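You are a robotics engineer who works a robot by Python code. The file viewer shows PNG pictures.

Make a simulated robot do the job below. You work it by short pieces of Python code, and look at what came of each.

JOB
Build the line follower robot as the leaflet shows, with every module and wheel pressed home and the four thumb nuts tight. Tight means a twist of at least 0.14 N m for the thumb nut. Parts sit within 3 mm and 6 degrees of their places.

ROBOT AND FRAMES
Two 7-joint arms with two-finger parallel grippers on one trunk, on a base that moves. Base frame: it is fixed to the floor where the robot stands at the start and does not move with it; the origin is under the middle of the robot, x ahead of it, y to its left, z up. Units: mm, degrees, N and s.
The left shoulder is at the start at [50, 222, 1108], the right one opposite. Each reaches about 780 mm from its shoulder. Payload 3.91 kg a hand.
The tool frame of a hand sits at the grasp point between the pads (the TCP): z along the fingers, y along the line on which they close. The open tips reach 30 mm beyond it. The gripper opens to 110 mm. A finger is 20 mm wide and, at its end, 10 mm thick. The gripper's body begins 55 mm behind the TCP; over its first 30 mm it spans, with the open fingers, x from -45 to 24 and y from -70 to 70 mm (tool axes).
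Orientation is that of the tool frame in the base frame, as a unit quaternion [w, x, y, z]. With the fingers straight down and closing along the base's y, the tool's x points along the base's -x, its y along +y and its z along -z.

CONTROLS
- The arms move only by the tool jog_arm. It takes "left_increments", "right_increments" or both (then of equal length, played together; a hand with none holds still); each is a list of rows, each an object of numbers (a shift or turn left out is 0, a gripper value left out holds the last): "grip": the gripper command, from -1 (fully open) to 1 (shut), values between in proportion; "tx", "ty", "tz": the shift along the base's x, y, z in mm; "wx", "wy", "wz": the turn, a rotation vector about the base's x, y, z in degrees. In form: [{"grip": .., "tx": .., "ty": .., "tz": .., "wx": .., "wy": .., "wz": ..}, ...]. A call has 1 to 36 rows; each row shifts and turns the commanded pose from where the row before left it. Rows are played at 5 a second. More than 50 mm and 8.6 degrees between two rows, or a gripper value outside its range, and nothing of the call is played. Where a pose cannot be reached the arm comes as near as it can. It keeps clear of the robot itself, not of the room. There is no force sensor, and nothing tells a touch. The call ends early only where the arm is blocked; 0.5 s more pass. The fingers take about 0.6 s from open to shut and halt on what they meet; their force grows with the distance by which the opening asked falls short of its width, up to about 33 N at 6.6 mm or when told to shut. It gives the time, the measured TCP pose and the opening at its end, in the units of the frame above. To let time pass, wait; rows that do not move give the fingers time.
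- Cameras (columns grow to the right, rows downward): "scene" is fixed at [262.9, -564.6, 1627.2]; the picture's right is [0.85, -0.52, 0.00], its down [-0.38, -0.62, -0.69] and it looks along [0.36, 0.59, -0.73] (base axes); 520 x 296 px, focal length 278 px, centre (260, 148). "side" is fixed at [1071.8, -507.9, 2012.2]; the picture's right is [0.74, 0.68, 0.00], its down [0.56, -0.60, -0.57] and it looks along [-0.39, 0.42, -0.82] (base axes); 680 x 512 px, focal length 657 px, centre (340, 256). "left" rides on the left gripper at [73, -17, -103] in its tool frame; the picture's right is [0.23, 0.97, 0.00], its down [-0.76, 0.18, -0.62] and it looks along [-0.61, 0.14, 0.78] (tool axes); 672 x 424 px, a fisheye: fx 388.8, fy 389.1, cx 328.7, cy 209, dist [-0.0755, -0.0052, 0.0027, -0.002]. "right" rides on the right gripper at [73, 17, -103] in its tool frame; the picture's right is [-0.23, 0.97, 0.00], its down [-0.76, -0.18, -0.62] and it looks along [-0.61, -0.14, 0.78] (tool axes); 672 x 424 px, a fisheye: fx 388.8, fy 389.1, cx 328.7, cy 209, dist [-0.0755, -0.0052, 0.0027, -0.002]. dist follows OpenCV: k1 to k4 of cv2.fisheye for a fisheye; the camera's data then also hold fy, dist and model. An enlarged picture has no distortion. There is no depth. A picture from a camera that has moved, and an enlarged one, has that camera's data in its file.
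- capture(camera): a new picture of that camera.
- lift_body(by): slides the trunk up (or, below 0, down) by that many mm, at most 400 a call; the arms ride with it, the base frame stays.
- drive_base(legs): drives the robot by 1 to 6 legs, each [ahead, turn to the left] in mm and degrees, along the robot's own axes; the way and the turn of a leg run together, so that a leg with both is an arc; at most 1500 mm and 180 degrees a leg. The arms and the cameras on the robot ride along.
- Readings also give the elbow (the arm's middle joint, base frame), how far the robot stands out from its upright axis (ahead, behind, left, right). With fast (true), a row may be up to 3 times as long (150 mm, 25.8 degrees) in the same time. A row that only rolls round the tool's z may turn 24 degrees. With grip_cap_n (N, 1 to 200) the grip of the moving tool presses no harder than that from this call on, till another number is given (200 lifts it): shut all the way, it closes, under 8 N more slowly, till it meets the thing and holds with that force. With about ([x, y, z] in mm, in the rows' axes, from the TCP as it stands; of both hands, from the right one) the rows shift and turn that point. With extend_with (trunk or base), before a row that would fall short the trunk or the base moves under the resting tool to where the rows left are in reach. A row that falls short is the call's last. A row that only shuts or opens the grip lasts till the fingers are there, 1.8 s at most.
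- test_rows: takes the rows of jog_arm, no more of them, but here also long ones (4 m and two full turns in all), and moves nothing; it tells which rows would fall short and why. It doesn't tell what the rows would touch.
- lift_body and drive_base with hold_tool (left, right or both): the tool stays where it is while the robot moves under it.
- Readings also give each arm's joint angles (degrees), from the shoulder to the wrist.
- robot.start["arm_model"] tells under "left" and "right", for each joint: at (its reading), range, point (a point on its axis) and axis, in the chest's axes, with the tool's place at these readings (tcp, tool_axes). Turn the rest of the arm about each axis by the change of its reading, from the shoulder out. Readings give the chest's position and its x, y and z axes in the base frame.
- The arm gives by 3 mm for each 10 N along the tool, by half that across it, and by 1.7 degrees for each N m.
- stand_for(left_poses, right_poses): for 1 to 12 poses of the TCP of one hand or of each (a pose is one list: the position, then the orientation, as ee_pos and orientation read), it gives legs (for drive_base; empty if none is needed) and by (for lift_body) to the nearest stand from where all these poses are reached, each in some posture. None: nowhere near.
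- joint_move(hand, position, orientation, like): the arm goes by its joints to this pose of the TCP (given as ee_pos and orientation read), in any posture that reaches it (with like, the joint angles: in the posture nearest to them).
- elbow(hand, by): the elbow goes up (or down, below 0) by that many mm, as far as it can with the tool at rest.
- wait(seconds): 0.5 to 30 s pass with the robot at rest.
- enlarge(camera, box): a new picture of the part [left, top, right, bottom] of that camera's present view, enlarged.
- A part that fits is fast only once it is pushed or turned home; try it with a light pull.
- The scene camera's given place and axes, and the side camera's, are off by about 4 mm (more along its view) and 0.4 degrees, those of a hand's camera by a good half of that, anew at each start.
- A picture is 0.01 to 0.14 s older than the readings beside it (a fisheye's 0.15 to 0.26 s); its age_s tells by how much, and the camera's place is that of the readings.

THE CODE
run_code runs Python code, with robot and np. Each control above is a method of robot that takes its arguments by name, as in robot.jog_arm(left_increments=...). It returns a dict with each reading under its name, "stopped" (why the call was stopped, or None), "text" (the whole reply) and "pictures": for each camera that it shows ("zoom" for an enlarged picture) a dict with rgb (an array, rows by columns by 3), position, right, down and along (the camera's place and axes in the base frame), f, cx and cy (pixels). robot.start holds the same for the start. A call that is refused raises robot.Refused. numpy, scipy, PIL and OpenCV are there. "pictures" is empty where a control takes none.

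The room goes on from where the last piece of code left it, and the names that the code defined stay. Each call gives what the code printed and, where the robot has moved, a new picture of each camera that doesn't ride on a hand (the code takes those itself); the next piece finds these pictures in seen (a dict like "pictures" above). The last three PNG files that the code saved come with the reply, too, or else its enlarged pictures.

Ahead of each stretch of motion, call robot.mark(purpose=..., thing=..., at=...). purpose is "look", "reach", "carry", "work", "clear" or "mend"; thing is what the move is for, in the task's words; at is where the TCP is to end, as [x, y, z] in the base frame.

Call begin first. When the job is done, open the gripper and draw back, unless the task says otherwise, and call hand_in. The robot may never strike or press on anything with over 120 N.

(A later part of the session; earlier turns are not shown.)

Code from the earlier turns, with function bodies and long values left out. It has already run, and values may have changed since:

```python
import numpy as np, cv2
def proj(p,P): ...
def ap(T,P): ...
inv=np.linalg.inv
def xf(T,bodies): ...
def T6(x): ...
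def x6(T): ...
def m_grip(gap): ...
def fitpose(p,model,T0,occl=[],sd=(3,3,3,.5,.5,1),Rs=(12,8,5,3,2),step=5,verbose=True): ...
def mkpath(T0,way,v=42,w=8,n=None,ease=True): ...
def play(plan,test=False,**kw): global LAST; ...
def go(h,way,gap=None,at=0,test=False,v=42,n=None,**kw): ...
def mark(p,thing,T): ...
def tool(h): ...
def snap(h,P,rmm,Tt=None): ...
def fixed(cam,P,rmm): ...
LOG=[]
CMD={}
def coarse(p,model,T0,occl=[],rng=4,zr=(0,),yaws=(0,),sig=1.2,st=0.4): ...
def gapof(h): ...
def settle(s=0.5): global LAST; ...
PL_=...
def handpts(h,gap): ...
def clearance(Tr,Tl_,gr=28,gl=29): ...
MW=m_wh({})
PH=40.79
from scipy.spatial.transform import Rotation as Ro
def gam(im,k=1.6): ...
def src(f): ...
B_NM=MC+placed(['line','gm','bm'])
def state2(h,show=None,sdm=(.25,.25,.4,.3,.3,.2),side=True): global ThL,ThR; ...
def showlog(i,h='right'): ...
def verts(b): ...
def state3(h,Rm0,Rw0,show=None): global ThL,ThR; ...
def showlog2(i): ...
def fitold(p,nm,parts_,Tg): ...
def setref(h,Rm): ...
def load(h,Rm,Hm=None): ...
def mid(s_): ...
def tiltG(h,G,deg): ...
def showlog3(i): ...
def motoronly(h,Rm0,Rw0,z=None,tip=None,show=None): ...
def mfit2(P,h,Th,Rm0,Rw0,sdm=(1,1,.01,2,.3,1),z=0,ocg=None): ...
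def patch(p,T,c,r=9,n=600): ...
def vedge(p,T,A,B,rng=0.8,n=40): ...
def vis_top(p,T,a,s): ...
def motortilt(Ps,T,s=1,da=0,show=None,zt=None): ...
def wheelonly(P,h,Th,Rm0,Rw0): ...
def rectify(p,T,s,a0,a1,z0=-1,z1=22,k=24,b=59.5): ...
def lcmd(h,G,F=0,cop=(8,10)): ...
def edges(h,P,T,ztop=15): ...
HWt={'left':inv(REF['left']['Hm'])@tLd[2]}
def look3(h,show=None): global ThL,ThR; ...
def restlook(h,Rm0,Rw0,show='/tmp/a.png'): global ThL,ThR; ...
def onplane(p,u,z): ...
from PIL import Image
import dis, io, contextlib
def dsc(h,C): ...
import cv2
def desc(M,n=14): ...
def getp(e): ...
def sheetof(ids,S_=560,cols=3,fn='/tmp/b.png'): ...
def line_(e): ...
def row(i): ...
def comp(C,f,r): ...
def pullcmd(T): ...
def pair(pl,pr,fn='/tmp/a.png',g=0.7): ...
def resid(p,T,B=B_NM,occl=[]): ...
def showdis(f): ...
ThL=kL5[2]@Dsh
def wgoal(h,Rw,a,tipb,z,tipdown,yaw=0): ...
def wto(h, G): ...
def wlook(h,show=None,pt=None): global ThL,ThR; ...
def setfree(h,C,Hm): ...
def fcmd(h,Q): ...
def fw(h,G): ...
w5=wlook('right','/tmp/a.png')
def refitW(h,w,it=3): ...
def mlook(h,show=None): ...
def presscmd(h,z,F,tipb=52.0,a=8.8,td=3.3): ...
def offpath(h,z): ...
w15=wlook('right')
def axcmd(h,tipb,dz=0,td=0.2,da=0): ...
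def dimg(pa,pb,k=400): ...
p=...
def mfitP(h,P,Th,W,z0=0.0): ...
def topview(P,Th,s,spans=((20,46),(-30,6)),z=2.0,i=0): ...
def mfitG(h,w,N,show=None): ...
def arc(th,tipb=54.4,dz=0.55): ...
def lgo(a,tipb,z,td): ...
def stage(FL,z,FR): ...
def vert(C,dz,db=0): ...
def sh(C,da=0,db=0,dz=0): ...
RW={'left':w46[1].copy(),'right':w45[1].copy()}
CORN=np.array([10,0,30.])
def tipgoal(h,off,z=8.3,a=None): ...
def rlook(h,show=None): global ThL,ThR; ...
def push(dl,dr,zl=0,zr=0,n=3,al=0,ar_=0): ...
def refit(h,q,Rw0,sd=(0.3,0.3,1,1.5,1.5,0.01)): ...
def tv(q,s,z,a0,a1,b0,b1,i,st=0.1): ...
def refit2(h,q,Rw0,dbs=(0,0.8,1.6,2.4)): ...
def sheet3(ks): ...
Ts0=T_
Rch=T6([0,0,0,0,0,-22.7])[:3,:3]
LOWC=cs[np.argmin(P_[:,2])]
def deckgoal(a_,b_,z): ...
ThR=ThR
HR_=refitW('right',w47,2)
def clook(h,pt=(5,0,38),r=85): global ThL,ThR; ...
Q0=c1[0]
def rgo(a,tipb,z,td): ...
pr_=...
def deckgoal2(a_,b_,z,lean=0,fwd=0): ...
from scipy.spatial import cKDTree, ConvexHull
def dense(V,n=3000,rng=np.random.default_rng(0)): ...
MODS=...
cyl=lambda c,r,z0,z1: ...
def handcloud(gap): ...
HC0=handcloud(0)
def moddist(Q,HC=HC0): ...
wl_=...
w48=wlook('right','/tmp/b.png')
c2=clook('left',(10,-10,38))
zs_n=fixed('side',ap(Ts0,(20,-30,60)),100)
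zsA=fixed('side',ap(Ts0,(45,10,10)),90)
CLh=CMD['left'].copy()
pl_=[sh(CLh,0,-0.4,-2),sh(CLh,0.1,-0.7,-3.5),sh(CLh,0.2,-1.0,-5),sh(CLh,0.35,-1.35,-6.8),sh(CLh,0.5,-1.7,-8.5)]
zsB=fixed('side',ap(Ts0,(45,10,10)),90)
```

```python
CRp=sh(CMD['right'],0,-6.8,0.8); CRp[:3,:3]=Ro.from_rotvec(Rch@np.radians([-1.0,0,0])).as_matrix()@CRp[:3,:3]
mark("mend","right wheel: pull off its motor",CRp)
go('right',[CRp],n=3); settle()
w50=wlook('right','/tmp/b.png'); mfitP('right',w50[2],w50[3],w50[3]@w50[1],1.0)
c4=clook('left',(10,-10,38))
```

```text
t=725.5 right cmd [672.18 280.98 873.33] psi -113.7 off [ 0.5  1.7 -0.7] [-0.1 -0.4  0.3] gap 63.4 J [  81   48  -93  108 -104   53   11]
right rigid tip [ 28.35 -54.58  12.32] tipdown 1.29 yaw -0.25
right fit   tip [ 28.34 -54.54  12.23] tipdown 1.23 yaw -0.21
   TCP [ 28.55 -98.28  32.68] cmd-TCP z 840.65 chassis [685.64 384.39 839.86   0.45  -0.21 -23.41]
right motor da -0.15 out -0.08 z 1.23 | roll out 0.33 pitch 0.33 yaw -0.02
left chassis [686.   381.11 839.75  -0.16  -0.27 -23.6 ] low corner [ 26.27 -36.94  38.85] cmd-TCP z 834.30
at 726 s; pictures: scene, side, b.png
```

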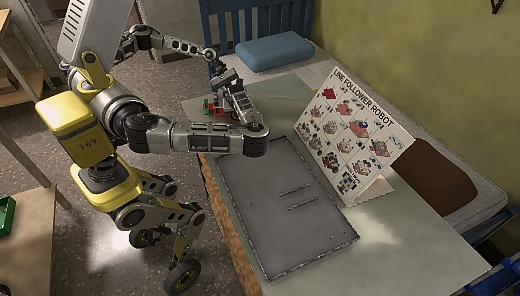

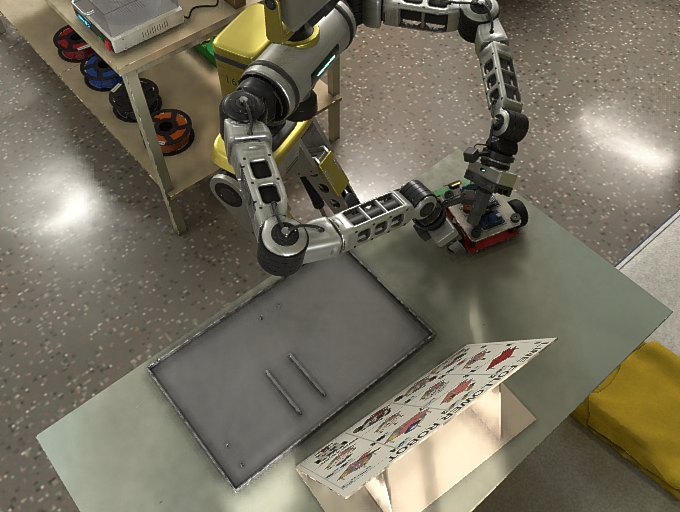

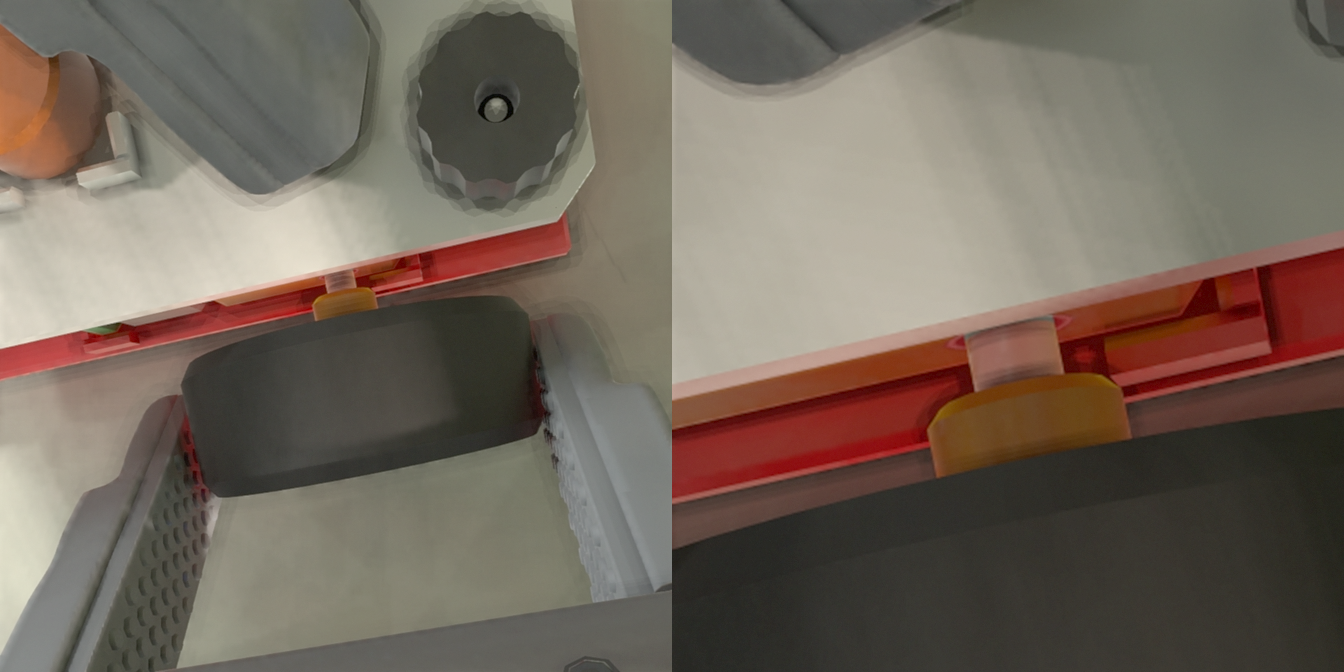

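```python
for k in (-3,-2,-1):
    c,r=LOG[k]; print((Rch.T@(np.array(r['left_ee_pos'])-c['left'][:3,3])).round(1),(Rch.T@(np.array(r['right_ee_pos'])-c['right'][:3,3])).round(1))
print((Rch.T@(tool('left')[:3,3]-CMD['left'][:3,3])).round(1))
zsC=fixed('side',ap(Ts0,(45,10,10)),90)
og=xf(tool('left'),m_grip(0))+xf(tool('right'),m_grip(63.4))+xf(Ts0@RW['left'],MW)+xf(tool('right')@HWt['right'],MW)
TT=[]
for zz_ in (zsA,zsB,zsC):
    with contextlib.redirect_stdout(io.StringIO()):
        T_=coarse(zz_,B_NM,Ts0,og,6,(0,),np.arange(-1.5,1.6,0.5)); T_=fitpose(zz_,B_NM,T_,og,sd=(2,2,0.3,1,1,1),Rs=(6,4,3,2,2))
    print(x6(inv(Ts0)@T_)); TT.append(T_)
def sv(p,T,z,a0,a1,b0,b1,st=0.12):
    A_,B_=np.meshgrid(np.arange(a0,a1,st),np.arange(b0,b1,st))
    pts=ap(T,np.stack([A_.ravel(),B_.ravel(),np.full(A_.size,z)],1)); uv=np.asarray(proj(p,pts))[:,:2].astype(np.float32)
    return dict(rgb=cv2.remap(p['rgb'],uv[:,0].reshape(A_.shape),uv[:,1].reshape(A_.shape),cv2.INTER_CUBIC))
v=[sv(p,T,38,-15,75,35,115) for p,T in zip((zsA,zsB,zsC),TT)]
Image.fromarray(np.hstack([gam(v[2]['rgb'],1.5),dimg(v[0],v[2])])).save('/tmp/s.png')
```

```text
[ 2. -1. -0.] [-1.   0.4 -0.3]
[-1.5  1.   5.1] [-1.2 -1.  -0.6]
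[-0.1 -1.5  5.9] [-0.2  1.8 -0.7]
[ 0.5 -2.3  5.6]
[ 0.09 -1.7   0.05  0.04 -0.05 -0.27]
[-0.15 -1.96  0.07  0.89 -0.26 -0.29]
[ 0.63 -4.87  0.03  0.03 -0.02 -0.64]
at 726 s; pictures: s.png
```

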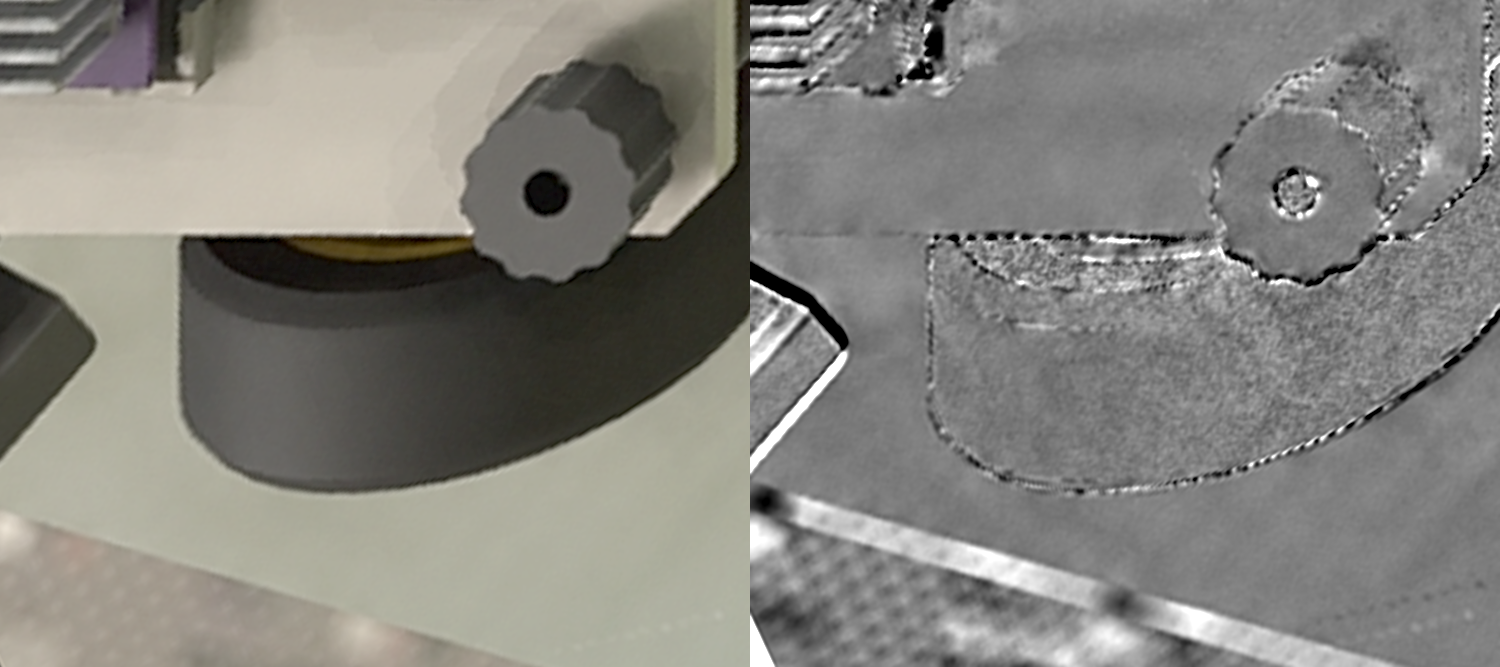

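```python
xD=x6(inv(TT[0])@TT[2]); D_=T6([xD[0],xD[1],0,0,0,xD[5]]); Ts0=TT[2]; Rch=T6([0,0,0,0,0,-23.35])[:3,:3]
setfree('left',CLh,inv(D_)@c2[0])
HWt['right']=inv(tool('right'))@w50[3]@w50[1]
HmR=inv(w50[3])@tool('right'); setfree('right',sh(CMD['right'],0,0,-0.4),HmR); RwR=HmR@HWt['right']
C_=CMD['left'].copy()
un=[sh(C_,0,-1.5,0.8),sh(C_,0,-1.9,2.6),sh(C_,0,-1.8,5),sh(C_,0,-1.5,9)]
wl_=[fcmd('left',deckgoal2(*g)) for g in [(26,-38.5,55,3,10),(26,-28,64,3,9),(25,35,63,1,3),(24,52,54,0,0.5),(23,55,40.6,0,0)]]
pl_=un+list(mkpath(un[-1],wl_,n=10))
pr_=[CMD['right']]*4+[rgo(28.3,56.5,12.7,1.0),rgo(28.3,59.5,12.7,1.0),rgo(28.2,63,13,1.0),rgo(27,66,15,1.3)]+list(mkpath(rgo(27,66,15,1.3),[rgo(8.7,66,27.8,3.3)],n=6))
print(len(pl_),len(pr_),min(clearance(a_,b_,63,0) for a_,b_ in zip(pr_,pl_)))
mark("mend","right motor: stub to its top",pr_[-1])
play({'left':(pl_,{}),'right':(pr_,{})}); settle()
w51=wlook('right','/tmp/b.png'); HR_=refitW('right',w51,2); mfitP('right',w51[2],w51[3],tool('right')@HR_,1.0)
c5=clook('left',(10,15,38))
Image.fromarray(np.vstack([topview(w[2],w[3],-1) for w in (w5,w15,w51)])).save('/tmp/a.png')
```

```text
Traceback (most recent call last):
  File "code430", line 10, in <module>
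    print(len(pl_),len(pr_),min(clearance(a_,b_,63,0) for a_,b_ in zip(pr_,pl_)))
                            ~~~^^^^^^^^^^^^^^^^^^^^^^^^^^^^^^^^^^^^^^^^^^^^^^^^^
  File "code430", line 10, in <genexpr>
    print(len(pl_),len(pr_),min(clearance(a_,b_,63,0) for a_,b_ in zip(pr_,pl_)))
                                ~~~~~~~~~^^^^^^^^^^^^
  File "code132", line 9, in clearance
    def clearance(Tr,Tl_,gr=28,gl=29): return cKDTree(ap(Tl_,handpts('left',gl))).query(ap(Tr,handpts('right',gr)))[0].min()
                                                             ~~~~~~~^^^^^^^^^^^
  File "code132", line 7, in handpts
    P=[boxpts((-45,24),(-62,62),(-125,-55)),boxpts((24,100),sorted((-10*s,42*s)),(-130,-82)),cyl([0,0,0],[(45,z) for z in range(-290,-120,8)])]
                                                                                             ~~~^^^^^^^^^^^^^^^^^^^^^^^^^^^^^^^^^^^^^^^^^^^^^^
TypeError: <lambda>() missing 2 required positional arguments: 'z0' and 'z1'
at 726 s; pictures: none, as the robot has not moved
```

```python
def cyl(c,prof,n=24):
    t=np.arange(n)*2*np.pi/n
    return np.vstack([np.c_[c[0]+r*np.cos(t),c[1]+r*np.sin(t),np.full(n,(c[2] if len(c)>2 else 0)+z)] for r,z in prof])
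cl=min(clearance(a_,b_,63,0) for a_,b_ in zip(pr_,pl_)); print(len(pl_),len(pr_),cl)
assert cl>10
mark("mend","right motor: stub to its top",pr_[-1])
play({'left':(pl_,{}),'right':(pr_,{})}); settle()
w51=wlook('right','/tmp/b.png'); HR_=refitW('right',w51,2); mfitP('right',w51[2],w51[3],tool('right')@HR_,1.0)
c5=clook('left',(10,15,38))
Image.fromarray(np.vstack([topview(w[2],w[3],-1) for w in (w5,w15,w51)])).save('/tmp/a.png')
```

```text
14 14 14.758022145962517
 t=729.8 left cmd [730.17 428.86 913.87] psi 66.3 off [ 0.  -0.8  0.1] [-0.   0.   0.2] gap 0.2 J [  91   15 -101   54  -53   68 -102]
 t=729.8 right cmd [649.76 279.01 890.07] psi -113.9 off [ 1.  -0.7 -0.4] [-0.3 -0.4  0.5] gap 63.4 J [  84   48  -92  114 -104   58   15]
right rigid tip [  9.39 -66.3   27.39] tipdown 3.46 yaw -0.03
right fit   tip [  9.39 -66.31  27.38] tipdown 3.47 yaw -0.04
   TCP [   9.42 -109.21   49.52] cmd-TCP z 840.55 chassis [685.42 383.51 840.85   0.36  -0.13 -23.34]
right tip [  9.4  -66.33  27.48] centre [  9.42 -95.06  29.23] tipdown 3.49 yaw -0.04
right tip [  9.41 -66.33  27.49] centre [  9.42 -95.07  29.24] tipdown 3.49 yaw -0.04
right motor da -0.14 out -0.13 z 0.12 | roll out 0.53 pitch 0.52 yaw 0.42
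left chassis [684.92 380.95 840.7    0.09  -0.06 -23.47] low corner [22.7  55.52 40.64] cmd-TCP z 840.49
at 730 s; pictures: scene, side, b.png, a.png
```

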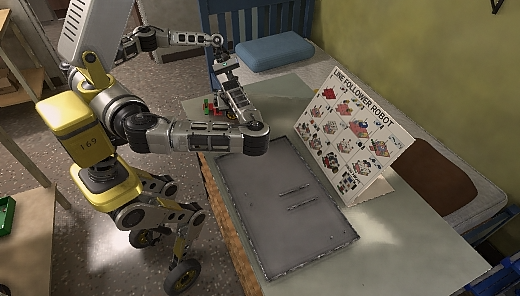

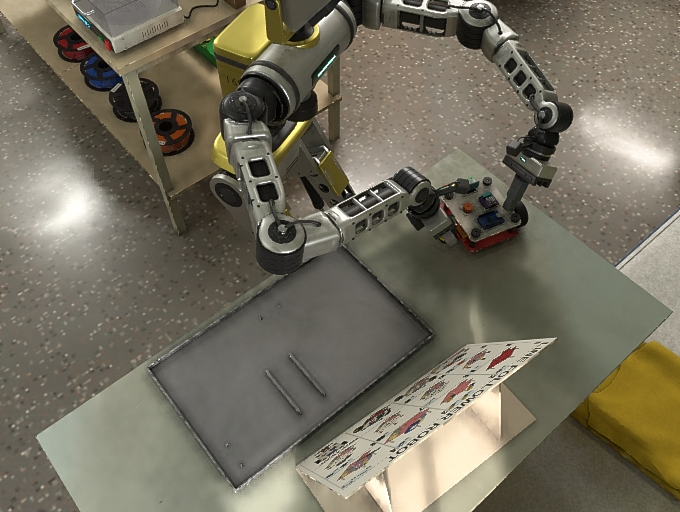

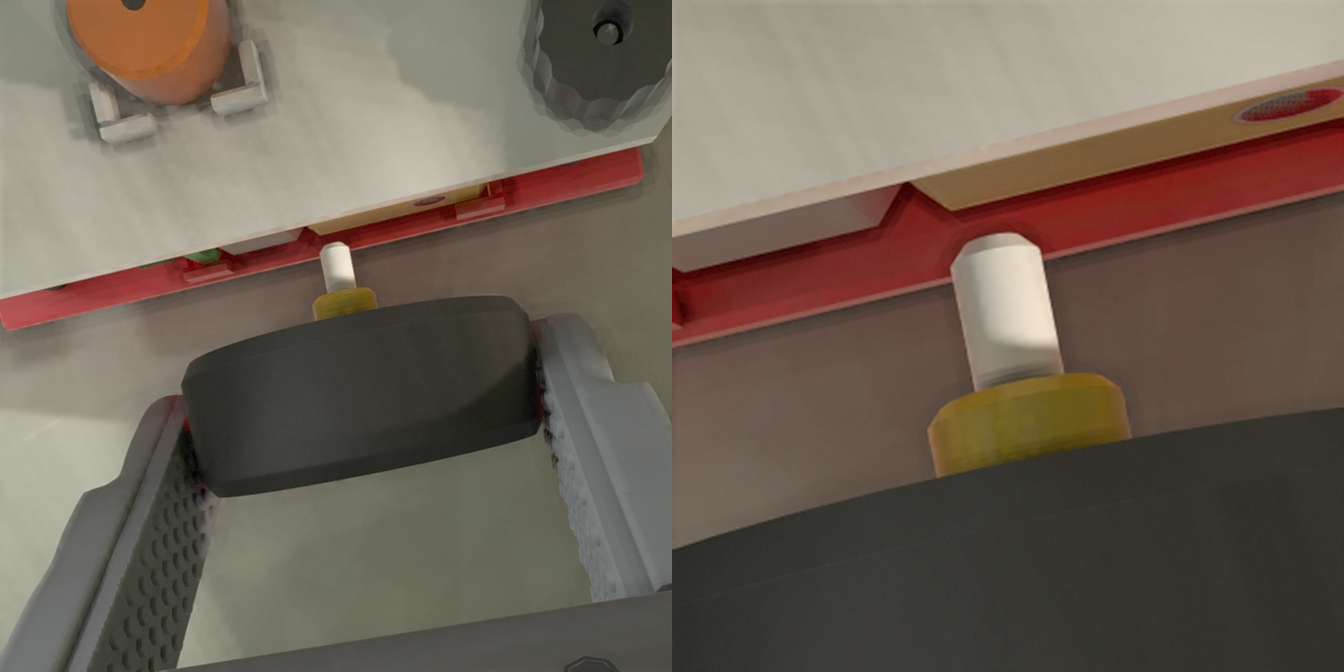

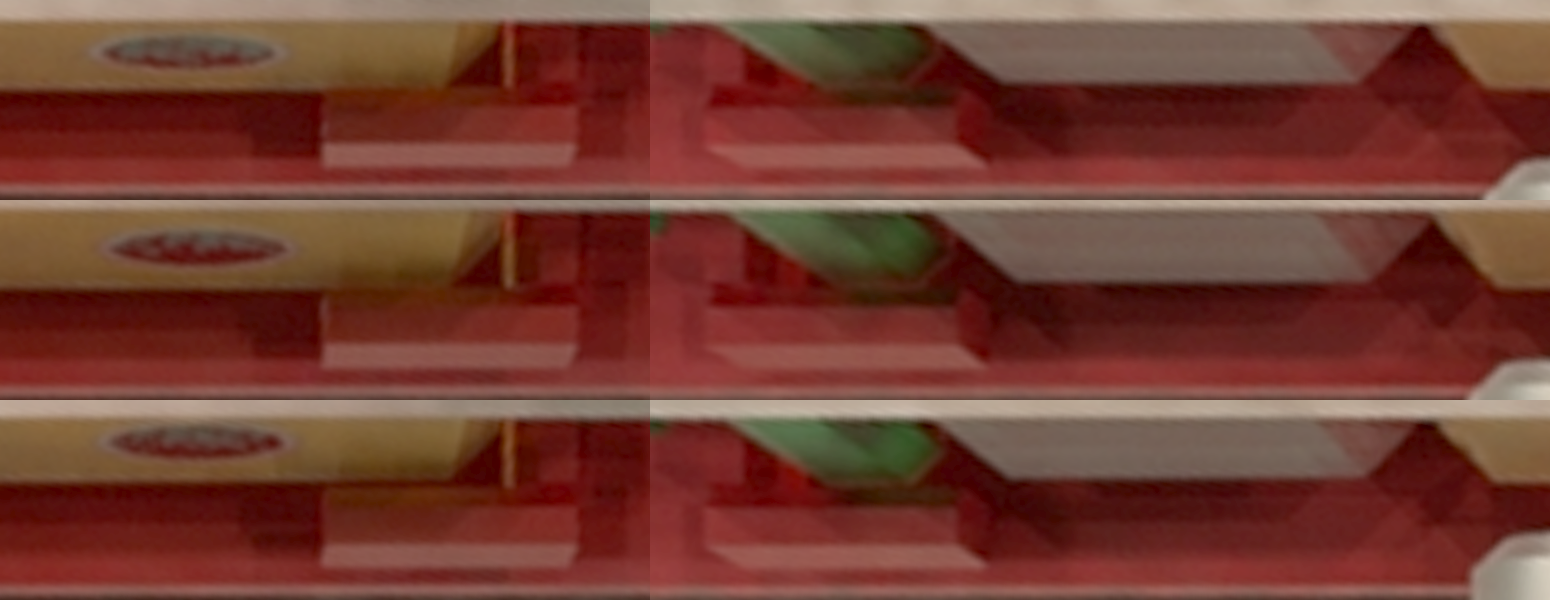

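```python
HWt['right']=HR_
HmR=inv(w51[3])@tool('right'); setfree('right',CMD['right'],HmR); RwR=HmR@HR_
setfree('left',CMD['left'],c5[0])
pr_=list(mkpath(CMD['right'],[rgo(8.7,61,27.9,3.3),rgo(8.7,52.1,27.8,3.3)],n=5))
mark("mend","right motor: stub over its top",pr_[-1])
play({'left':(list(mkpath(CMD['left'],[sh(CMD['left'],0,0,-1.4)],n=5)),{}),'right':(pr_,{})}); settle()
w52=wlook('right'); c6=clook('left',(10,15,38))
Image.fromarray(gam(w52[2][0]['rgb'],1.5)).resize((400,400)).save('/tmp/a.png')
```

```text
t=731.5 left cmd [730.17 428.86 912.47] psi 66.3 off [ 0.1 -0.6 -0.4] [ 0.1 -0.1  0.1] gap 0.2 J [  91   15 -101   54  -53   67 -102]
 t=731.5 right cmd [654.7  292.3  890.24] psi -113.9 off [-1.2 -1.3 -1.6] [-0.5 -0.3  0.5] gap 63.4 J [  84   46  -93  112 -104   58   16]
right rigid tip [  7.85 -52.97  27.3 ] tipdown 3.52 yaw -0.07
right fit   tip [  7.89 -52.75  27.44] tipdown 3.08 yaw -0.04
   TCP [  7.9  -95.84  49.36] cmd-TCP z 840.89 chassis [684.67 382.74 839.88   0.34  -0.11 -23.29]
left chassis [685.43 381.58 839.78   0.03  -0.07 -23.49] low corner [22.57 54.5  39.8 ] cmd-TCP z 839.92
at 732 s; pictures: scene, side, a.png
```

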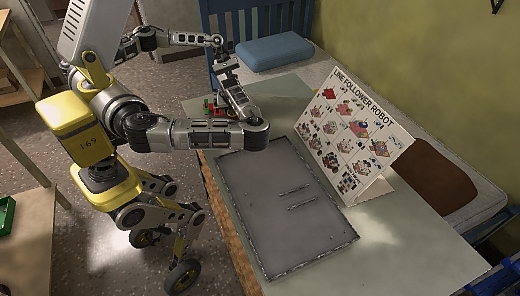

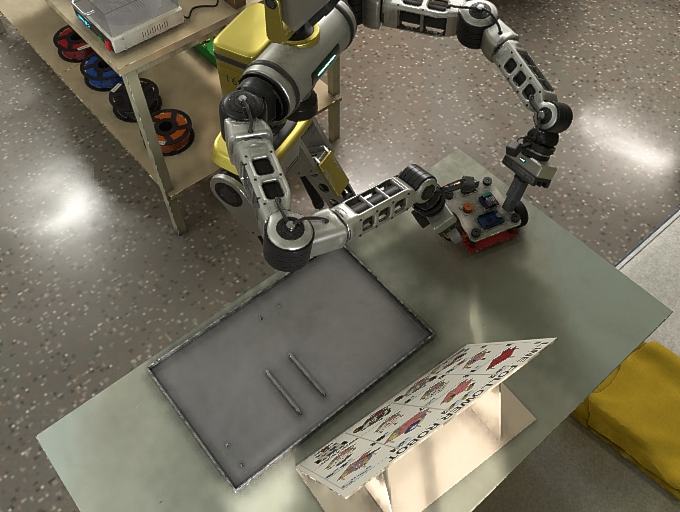

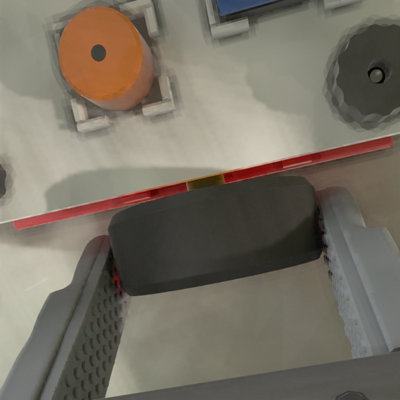

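```python
CRh,CLh=CMD['right'].copy(),CMD['left'].copy()
def rp(dz,db=1.1,rot=0):
    C=sh(CRh,0.6,db,dz)
    if rot:   # dip the tip about the tip itself, against the arm's give
        p=ap(C@HWt['right'],(0,0,PH)); Rr_=Ro.from_rotvec(Rch@np.radians([-rot,0,0])).as_matrix()
        C[:3,3]=p+Rr_@(C[:3,3]-p); C[:3,:3]=Rr_@C[:3,:3]
    return C
mark("work","right motor: press home",rp(-7.5))
play({'right':([rp(-0.1),rp(-0.9),rp(-1.7),rp(-2.3)],{}),'left':([sh(CLh,0,0,-0.5),sh(CLh,0,0,-0.9),sh(CLh,0,0,-1.0),sh(CLh,0,0,-1.0)],{})}); settle()
w53=wlook('right'); c7=clook('left',(10,15,38))
Image.fromarray(gam(w53[2][0]['rgb'],1.5)).resize((300,300)).save('/tmp/a.png')
```

```text
t=732.9 right cmd [655.68 293.07 887.94] psi -113.9 off [ 0.3 -0.2 -1.1] [-0.4 -0.4  0.4] gap 63.4 J [  84   45  -93  111 -104   57   16]
 t=732.9 left cmd [730.17 428.86 911.47] psi 66.3 off [-0.9 -1.5  0.1] [0.  0.  0.3] gap 0.2 J [  91   15 -101   54  -53   67 -102]
right rigid tip [  9.08 -51.33  26.75] tipdown 3.24 yaw -0.07
right fit   tip [  9.12 -51.17  26.79] tipdown 2.93 yaw -0.02
   TCP [  9.11 -94.31  48.6 ] cmd-TCP z 839.35 chassis [685.28 383.36 839.72   0.28  -0.04 -23.36]
left chassis [685.3  381.35 839.88   0.07  -0.07 -23.48] low corner [22.51 54.66 39.23] cmd-TCP z 839.49
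at 733 s; pictures: scene, side, a.png
```

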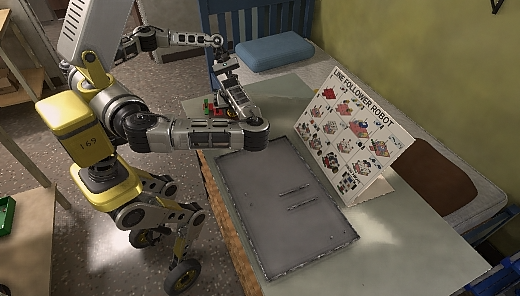

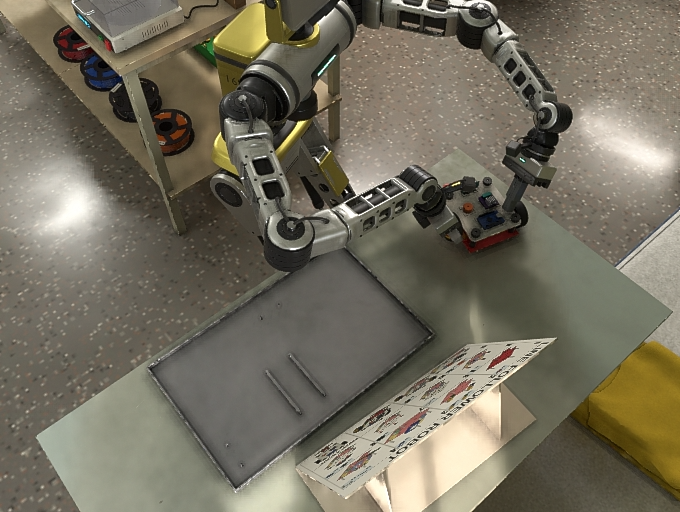

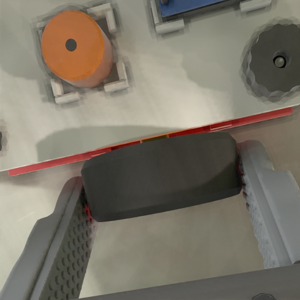

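```python
play({'right':([rp(-3.2,1.0,0.1),rp(-4.1,0.9,0.2),rp(-5.0,0.85,0.3),rp(-5.6,0.8,0.35)],{})}); settle()
w54=wlook('right'); c8=clook('left',(10,15,38))
Image.fromarray(gam(w54[2][0]['rgb'],1.5)).resize((300,300)).save('/tmp/a.png')
```

```text
t=734.4 right cmd [655.62 292.92 884.91] psi -113.9 off [-0.8 -0.   1.6] [ 0.  -0.4  0.4] gap 63.4 J [  84   46  -93  111 -104   57   16]
right rigid tip [  9.13 -51.17  25.61] tipdown 3.06 yaw -0.03
right fit   tip [  9.18 -51.01  25.71] tipdown 2.72 yaw 0.01
   TCP [  9.12 -94.22  47.32] cmd-TCP z 837.59 chassis [685.02 383.56 839.99   0.26  -0.06 -23.41]
left chassis [685.15 381.4  839.91   0.06  -0.07 -23.6 ] low corner [22.28 54.27 39.26] cmd-TCP z 839.47
at 735 s; pictures: scene, side, a.png
```

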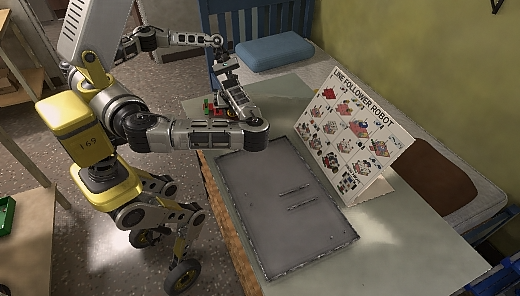

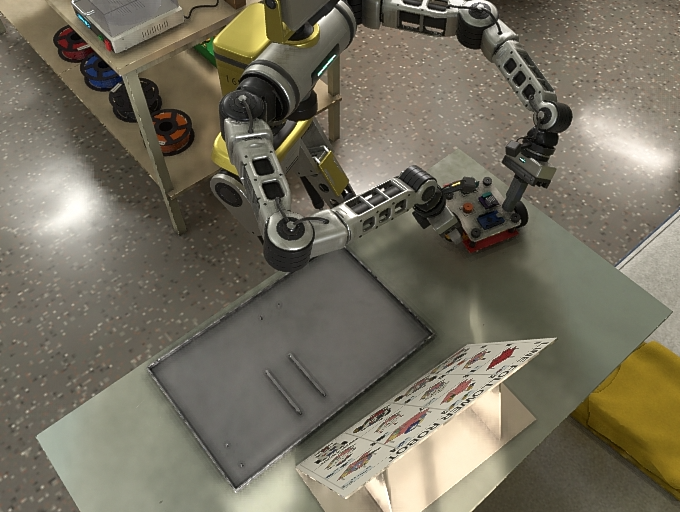

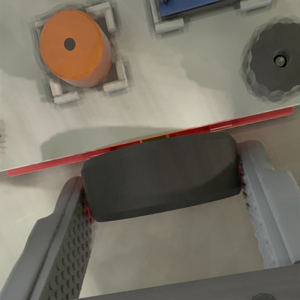

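```python
play({'right':([rp(-6.4,0.75,0.4),rp(-7.2,0.7,0.45),rp(-7.9,0.65,0.5)],{})}); settle()
w55=wlook('right')
CLd=CMD['left'].copy()
pr_=[rp(-6.5,0.7,0.4),rp(-5,0.8,0.3),rp(-3.5,0.9,0.15),rp(-2,1.0),rp(-0.7,0.9),rp(0,0),rp(0,-6),rgo(9.5,66,27.3,3.3)]
pl_=[sh(CLd,0,0,0.1),sh(CLd,0,0,0.5),sh(CLd,0,0,1.1),sh(CLd,0,0,1.8),sh(CLd,0,0,2.6),sh(CLd,0,0,3.5),sh(CLd,0,0,4),sh(CLd,0,0,4)]
mark("clear","right motor",pr_[-1])
play({'left':(pl_,{}),'right':(pr_,{})}); settle()
w56=wlook('right'); mfitP('right',w56[2],w56[3],w56[3]@w56[0],0.0)
c9=clook('left',(10,15,38))
Image.fromarray(np.vstack([topview(w[2],w[3],-1) for w in (w51,w15,w56)])).save('/tmp/a.png')
```

```text
t=735.7 right cmd [655.58 292.83 882.72] psi -113.9 off [-0.8  0.2  3.3] [ 0.5 -0.8  0.4] gap 63.4 J [  84   46  -93  111 -105   57   16]
right rigid tip [  9.16 -50.91  25.5 ] tipdown 3.00 yaw -0.05
right fit   tip [  9.21 -50.74  25.63] tipdown 2.62 yaw -0.01
   TCP [  9.15 -93.98  47.17] cmd-TCP z 835.55 chassis [685.04 383.09 839.92   0.36  -0.13 -23.31]
 t=738.2 left cmd [730.17 428.86 915.47] psi 66.3 off [-0.3 -0.2  1. ] [-0.1  0.1  0. ] gap 0.2 J [  91   15 -101   53  -53   68 -102]
 t=738.2 right cmd [649.92 279.22 889.74] psi -113.9 off [-0.1  1.  -1. ] [-0.4 -0.4  0.5] gap 63.4 J [  84   48  -93  114 -104   58   16]
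right rigid tip [  9.1  -66.    26.08] tipdown 3.25 yaw -0.02
right fit   tip [  9.09 -65.98  26.03] tipdown 3.16 yaw -0.02
   TCP [   9.09 -108.98   47.93] cmd-TCP z 841.81 chassis [684.54 383.81 839.98   0.03  -0.07 -23.28]
right motor da -0.06 out -0.08 z -0.33 | roll out 0.40 pitch 0.66 yaw 0.15
left chassis [685.55 381.48 840.17   0.08  -0.07 -23.44] low corner [22.81 55.8  42.57] cmd-TCP z 840.15
at 739 s; pictures: scene, side, a.png
```

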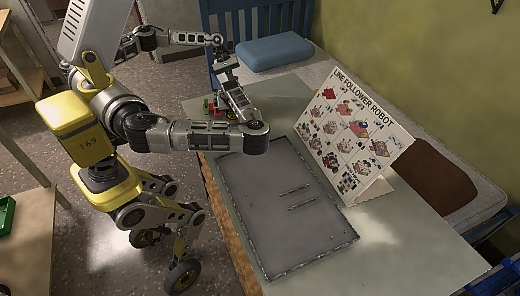

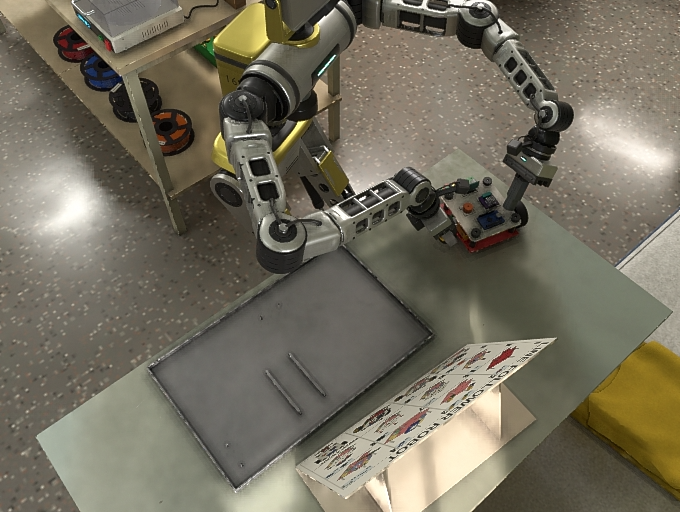

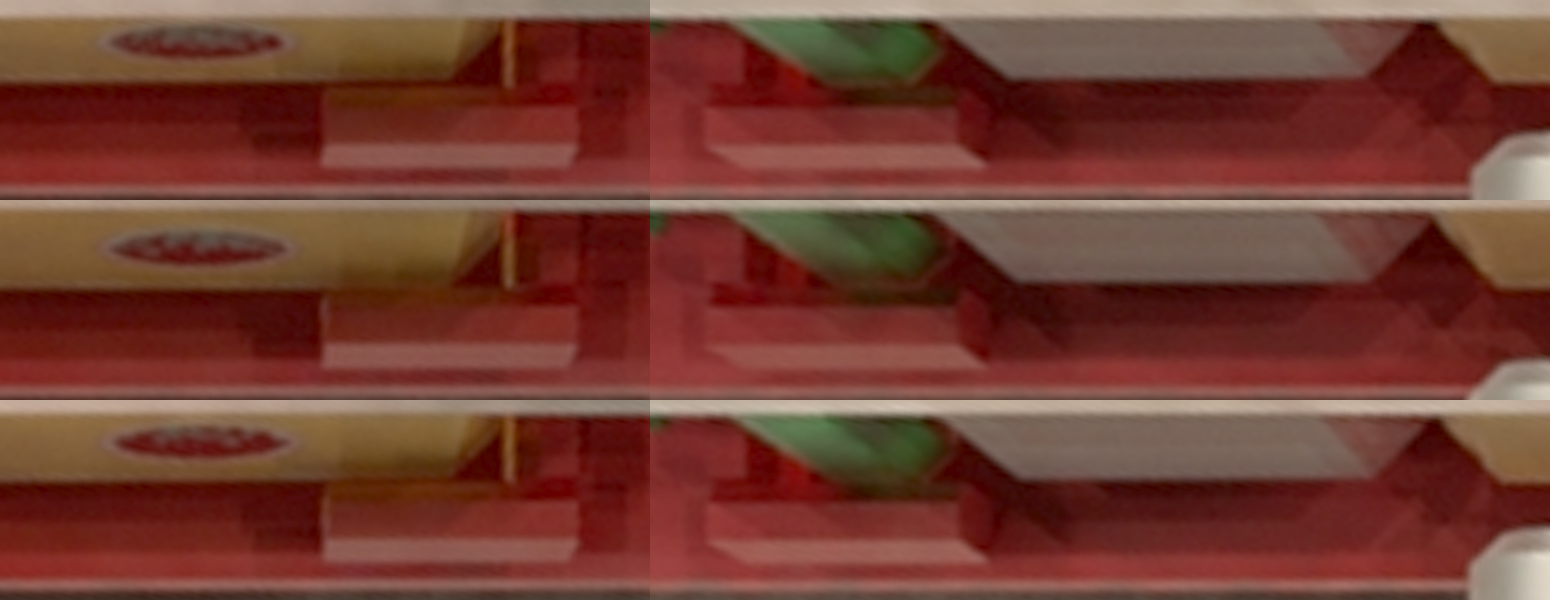

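```python
import inspect
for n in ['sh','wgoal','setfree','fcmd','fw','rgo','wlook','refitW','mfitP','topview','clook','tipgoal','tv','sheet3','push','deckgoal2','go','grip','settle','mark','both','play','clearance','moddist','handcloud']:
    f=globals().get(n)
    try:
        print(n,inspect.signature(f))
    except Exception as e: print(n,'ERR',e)
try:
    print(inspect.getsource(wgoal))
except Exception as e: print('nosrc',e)
print(x6(Ts0) if Ts0.shape==(4,4) else Ts0)
print(CMD.keys())
for h in CMD: print(h,np.round(CMD[h],2))
```

```text
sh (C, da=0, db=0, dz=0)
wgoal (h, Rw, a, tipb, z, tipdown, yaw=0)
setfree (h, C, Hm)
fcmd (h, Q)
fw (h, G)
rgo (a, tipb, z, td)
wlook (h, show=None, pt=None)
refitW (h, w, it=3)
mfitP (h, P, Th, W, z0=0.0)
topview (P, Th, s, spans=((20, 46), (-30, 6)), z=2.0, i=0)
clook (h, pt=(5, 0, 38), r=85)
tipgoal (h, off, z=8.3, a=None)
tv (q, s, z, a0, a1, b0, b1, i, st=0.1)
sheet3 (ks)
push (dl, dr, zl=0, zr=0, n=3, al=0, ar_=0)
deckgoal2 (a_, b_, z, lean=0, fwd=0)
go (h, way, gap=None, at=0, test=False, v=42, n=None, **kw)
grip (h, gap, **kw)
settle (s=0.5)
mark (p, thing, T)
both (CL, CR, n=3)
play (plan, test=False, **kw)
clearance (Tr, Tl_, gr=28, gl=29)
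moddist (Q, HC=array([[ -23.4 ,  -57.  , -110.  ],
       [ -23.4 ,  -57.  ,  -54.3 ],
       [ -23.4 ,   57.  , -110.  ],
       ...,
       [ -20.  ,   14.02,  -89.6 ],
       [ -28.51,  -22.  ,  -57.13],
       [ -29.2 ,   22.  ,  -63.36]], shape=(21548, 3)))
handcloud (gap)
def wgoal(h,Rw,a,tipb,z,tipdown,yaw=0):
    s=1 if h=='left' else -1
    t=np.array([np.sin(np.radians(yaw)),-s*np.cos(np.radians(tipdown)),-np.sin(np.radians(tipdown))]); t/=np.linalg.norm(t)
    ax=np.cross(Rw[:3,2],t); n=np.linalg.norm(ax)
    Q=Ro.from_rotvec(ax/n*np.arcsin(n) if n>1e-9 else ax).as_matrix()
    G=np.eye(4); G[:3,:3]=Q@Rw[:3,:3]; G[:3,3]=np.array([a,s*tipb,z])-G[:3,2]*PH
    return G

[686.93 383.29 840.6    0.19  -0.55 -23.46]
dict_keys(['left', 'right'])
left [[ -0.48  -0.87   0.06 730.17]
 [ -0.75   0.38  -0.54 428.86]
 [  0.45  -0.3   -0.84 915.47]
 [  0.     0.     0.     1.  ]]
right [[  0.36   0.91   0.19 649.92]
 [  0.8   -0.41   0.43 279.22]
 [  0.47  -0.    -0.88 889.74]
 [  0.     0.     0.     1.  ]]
at 739 s; pictures: none, as the robot has not moved
```

```python
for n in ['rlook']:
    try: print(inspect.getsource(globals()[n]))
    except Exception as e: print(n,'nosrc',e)
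print('HWt',{h:x6(HWt[h]) for h in HWt}); print('PH',PH,'CORN',CORN,'LOWC',LOWC)
print('RwR',x6(RwR)); print('RW',{h:x6(RW[h]) for h in RW})
print('ThR',x6(ThR),'ThL',x6(ThL))
print('gap',gapof('left'),gapof('right'))
print('tool L',x6(tool('left')),'R',x6(tool('right')))
pl=robot.capture(camera='left')['pictures']['left']['rgb']; pr=robot.capture(camera='right')['pictures']['right']['rgb']
Image.fromarray(np.hstack([gam(pl,1.3),gam(pr,1.3)])).save('/tmp/a.png')
z=robot.enlarge(camera='side',box=[0,0,680,512]) if False else None
p=snap('side',ap(Ts0,(0,0,30)),200); Image.fromarray(p['rgb']).save('/tmp/b.png')
p=snap('scene',ap(Ts0,(0,0,30)),200); Image.fromarray(p['rgb']).save('/tmp/c.png')
```

```text
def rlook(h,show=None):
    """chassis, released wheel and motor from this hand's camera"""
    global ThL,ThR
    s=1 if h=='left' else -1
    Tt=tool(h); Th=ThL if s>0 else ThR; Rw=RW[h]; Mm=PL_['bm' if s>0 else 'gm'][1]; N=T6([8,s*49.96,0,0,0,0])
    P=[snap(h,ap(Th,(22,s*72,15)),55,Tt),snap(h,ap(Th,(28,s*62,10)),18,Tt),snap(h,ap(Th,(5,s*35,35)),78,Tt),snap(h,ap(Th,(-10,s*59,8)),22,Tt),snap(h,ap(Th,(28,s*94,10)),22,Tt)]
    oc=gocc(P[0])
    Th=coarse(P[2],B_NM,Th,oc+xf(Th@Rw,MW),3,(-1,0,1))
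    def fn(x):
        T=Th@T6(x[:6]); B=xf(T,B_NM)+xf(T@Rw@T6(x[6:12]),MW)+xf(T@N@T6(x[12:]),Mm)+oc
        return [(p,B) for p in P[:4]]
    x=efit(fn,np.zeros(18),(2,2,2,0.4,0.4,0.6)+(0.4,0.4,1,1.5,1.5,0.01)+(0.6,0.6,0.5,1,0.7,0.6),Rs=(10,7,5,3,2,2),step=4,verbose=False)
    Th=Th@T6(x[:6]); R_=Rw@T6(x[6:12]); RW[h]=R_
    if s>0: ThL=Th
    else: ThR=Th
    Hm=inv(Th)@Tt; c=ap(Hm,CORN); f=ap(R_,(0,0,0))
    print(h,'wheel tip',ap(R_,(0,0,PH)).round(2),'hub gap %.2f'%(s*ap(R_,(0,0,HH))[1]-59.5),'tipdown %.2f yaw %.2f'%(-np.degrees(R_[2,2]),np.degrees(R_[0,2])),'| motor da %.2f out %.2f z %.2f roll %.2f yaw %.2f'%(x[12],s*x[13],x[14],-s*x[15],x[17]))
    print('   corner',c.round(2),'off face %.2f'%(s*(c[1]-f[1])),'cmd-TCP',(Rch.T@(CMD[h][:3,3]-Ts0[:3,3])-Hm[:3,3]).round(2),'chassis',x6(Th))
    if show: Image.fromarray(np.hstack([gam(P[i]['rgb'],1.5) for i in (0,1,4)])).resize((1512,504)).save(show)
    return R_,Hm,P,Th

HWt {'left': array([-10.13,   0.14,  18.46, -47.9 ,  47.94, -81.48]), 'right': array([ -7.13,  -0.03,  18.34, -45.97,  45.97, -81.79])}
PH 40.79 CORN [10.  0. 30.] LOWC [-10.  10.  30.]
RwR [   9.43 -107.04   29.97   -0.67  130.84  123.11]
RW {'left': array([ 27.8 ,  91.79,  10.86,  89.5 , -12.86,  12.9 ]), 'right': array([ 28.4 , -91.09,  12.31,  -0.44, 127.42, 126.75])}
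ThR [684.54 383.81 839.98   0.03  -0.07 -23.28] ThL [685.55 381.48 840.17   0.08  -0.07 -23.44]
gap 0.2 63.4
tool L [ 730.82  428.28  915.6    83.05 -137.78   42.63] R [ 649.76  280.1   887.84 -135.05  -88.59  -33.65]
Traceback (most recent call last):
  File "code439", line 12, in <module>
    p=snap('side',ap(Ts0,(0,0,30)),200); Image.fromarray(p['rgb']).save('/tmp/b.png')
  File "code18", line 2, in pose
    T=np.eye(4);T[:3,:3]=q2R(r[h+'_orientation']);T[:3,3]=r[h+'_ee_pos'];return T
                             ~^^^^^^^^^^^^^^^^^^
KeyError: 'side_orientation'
at 739 s; pictures: a.png
```

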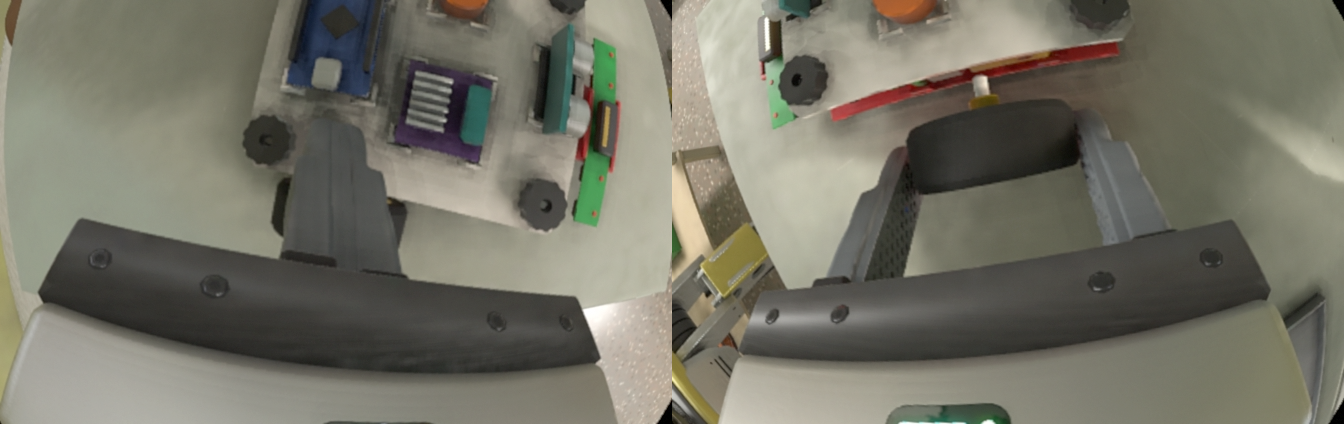

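```python
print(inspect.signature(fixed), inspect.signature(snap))
z=robot.enlarge(camera='side',box=[0,0,680,512])['pictures']['zoom']
print(z['rgb'].shape)
uv=np.asarray(proj(z,ap(Ts0,np.array([[0,0,30.]]))))
print(uv)
Image.fromarray(z['rgb']).save('/tmp/b.png')
```

```text
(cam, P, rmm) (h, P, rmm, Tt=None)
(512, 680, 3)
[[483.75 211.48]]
at 739 s; pictures: b.png
```

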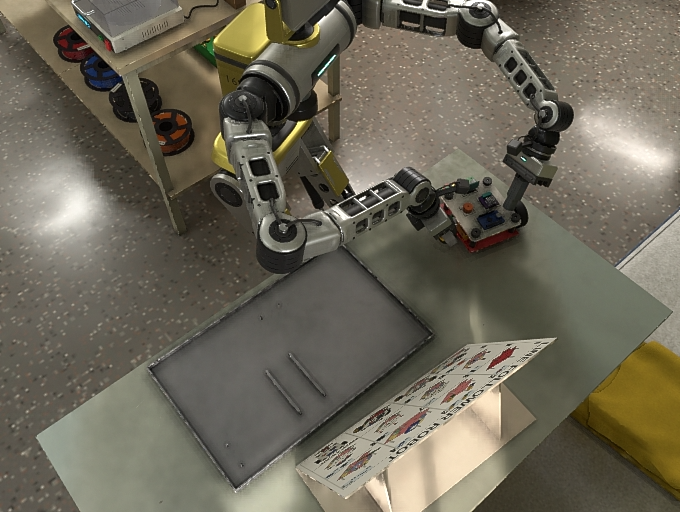

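```python
w57=wlook('right',show='/tmp/a.png')
print('last w56 rigid', ap(w56[0],(0,0,PH)).round(2))
p=fixed('side',ap(Ts0,(0,0,30)),130); Image.fromarray(p['rgb']).save('/tmp/b.png')
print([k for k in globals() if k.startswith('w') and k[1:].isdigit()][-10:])
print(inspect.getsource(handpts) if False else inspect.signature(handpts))
print(MODS.keys())
print('Q0',x6(Q0), Q0[:3,:3].round(2))
print('left tool in chassis', (inv(ThL)@tool('left')).round(2))
```

```text
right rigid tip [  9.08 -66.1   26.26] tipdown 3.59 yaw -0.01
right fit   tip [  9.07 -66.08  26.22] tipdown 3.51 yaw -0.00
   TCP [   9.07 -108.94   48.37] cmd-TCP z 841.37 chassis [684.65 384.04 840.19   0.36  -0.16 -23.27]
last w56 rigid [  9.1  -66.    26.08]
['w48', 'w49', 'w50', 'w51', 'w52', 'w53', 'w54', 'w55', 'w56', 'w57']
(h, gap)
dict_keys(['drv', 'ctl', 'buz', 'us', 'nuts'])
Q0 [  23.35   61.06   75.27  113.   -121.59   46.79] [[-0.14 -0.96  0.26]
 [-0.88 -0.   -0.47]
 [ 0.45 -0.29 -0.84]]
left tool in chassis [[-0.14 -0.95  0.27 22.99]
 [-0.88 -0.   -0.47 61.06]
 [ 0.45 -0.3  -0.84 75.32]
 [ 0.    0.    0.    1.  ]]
at 739 s; pictures: a.png, b.png
```

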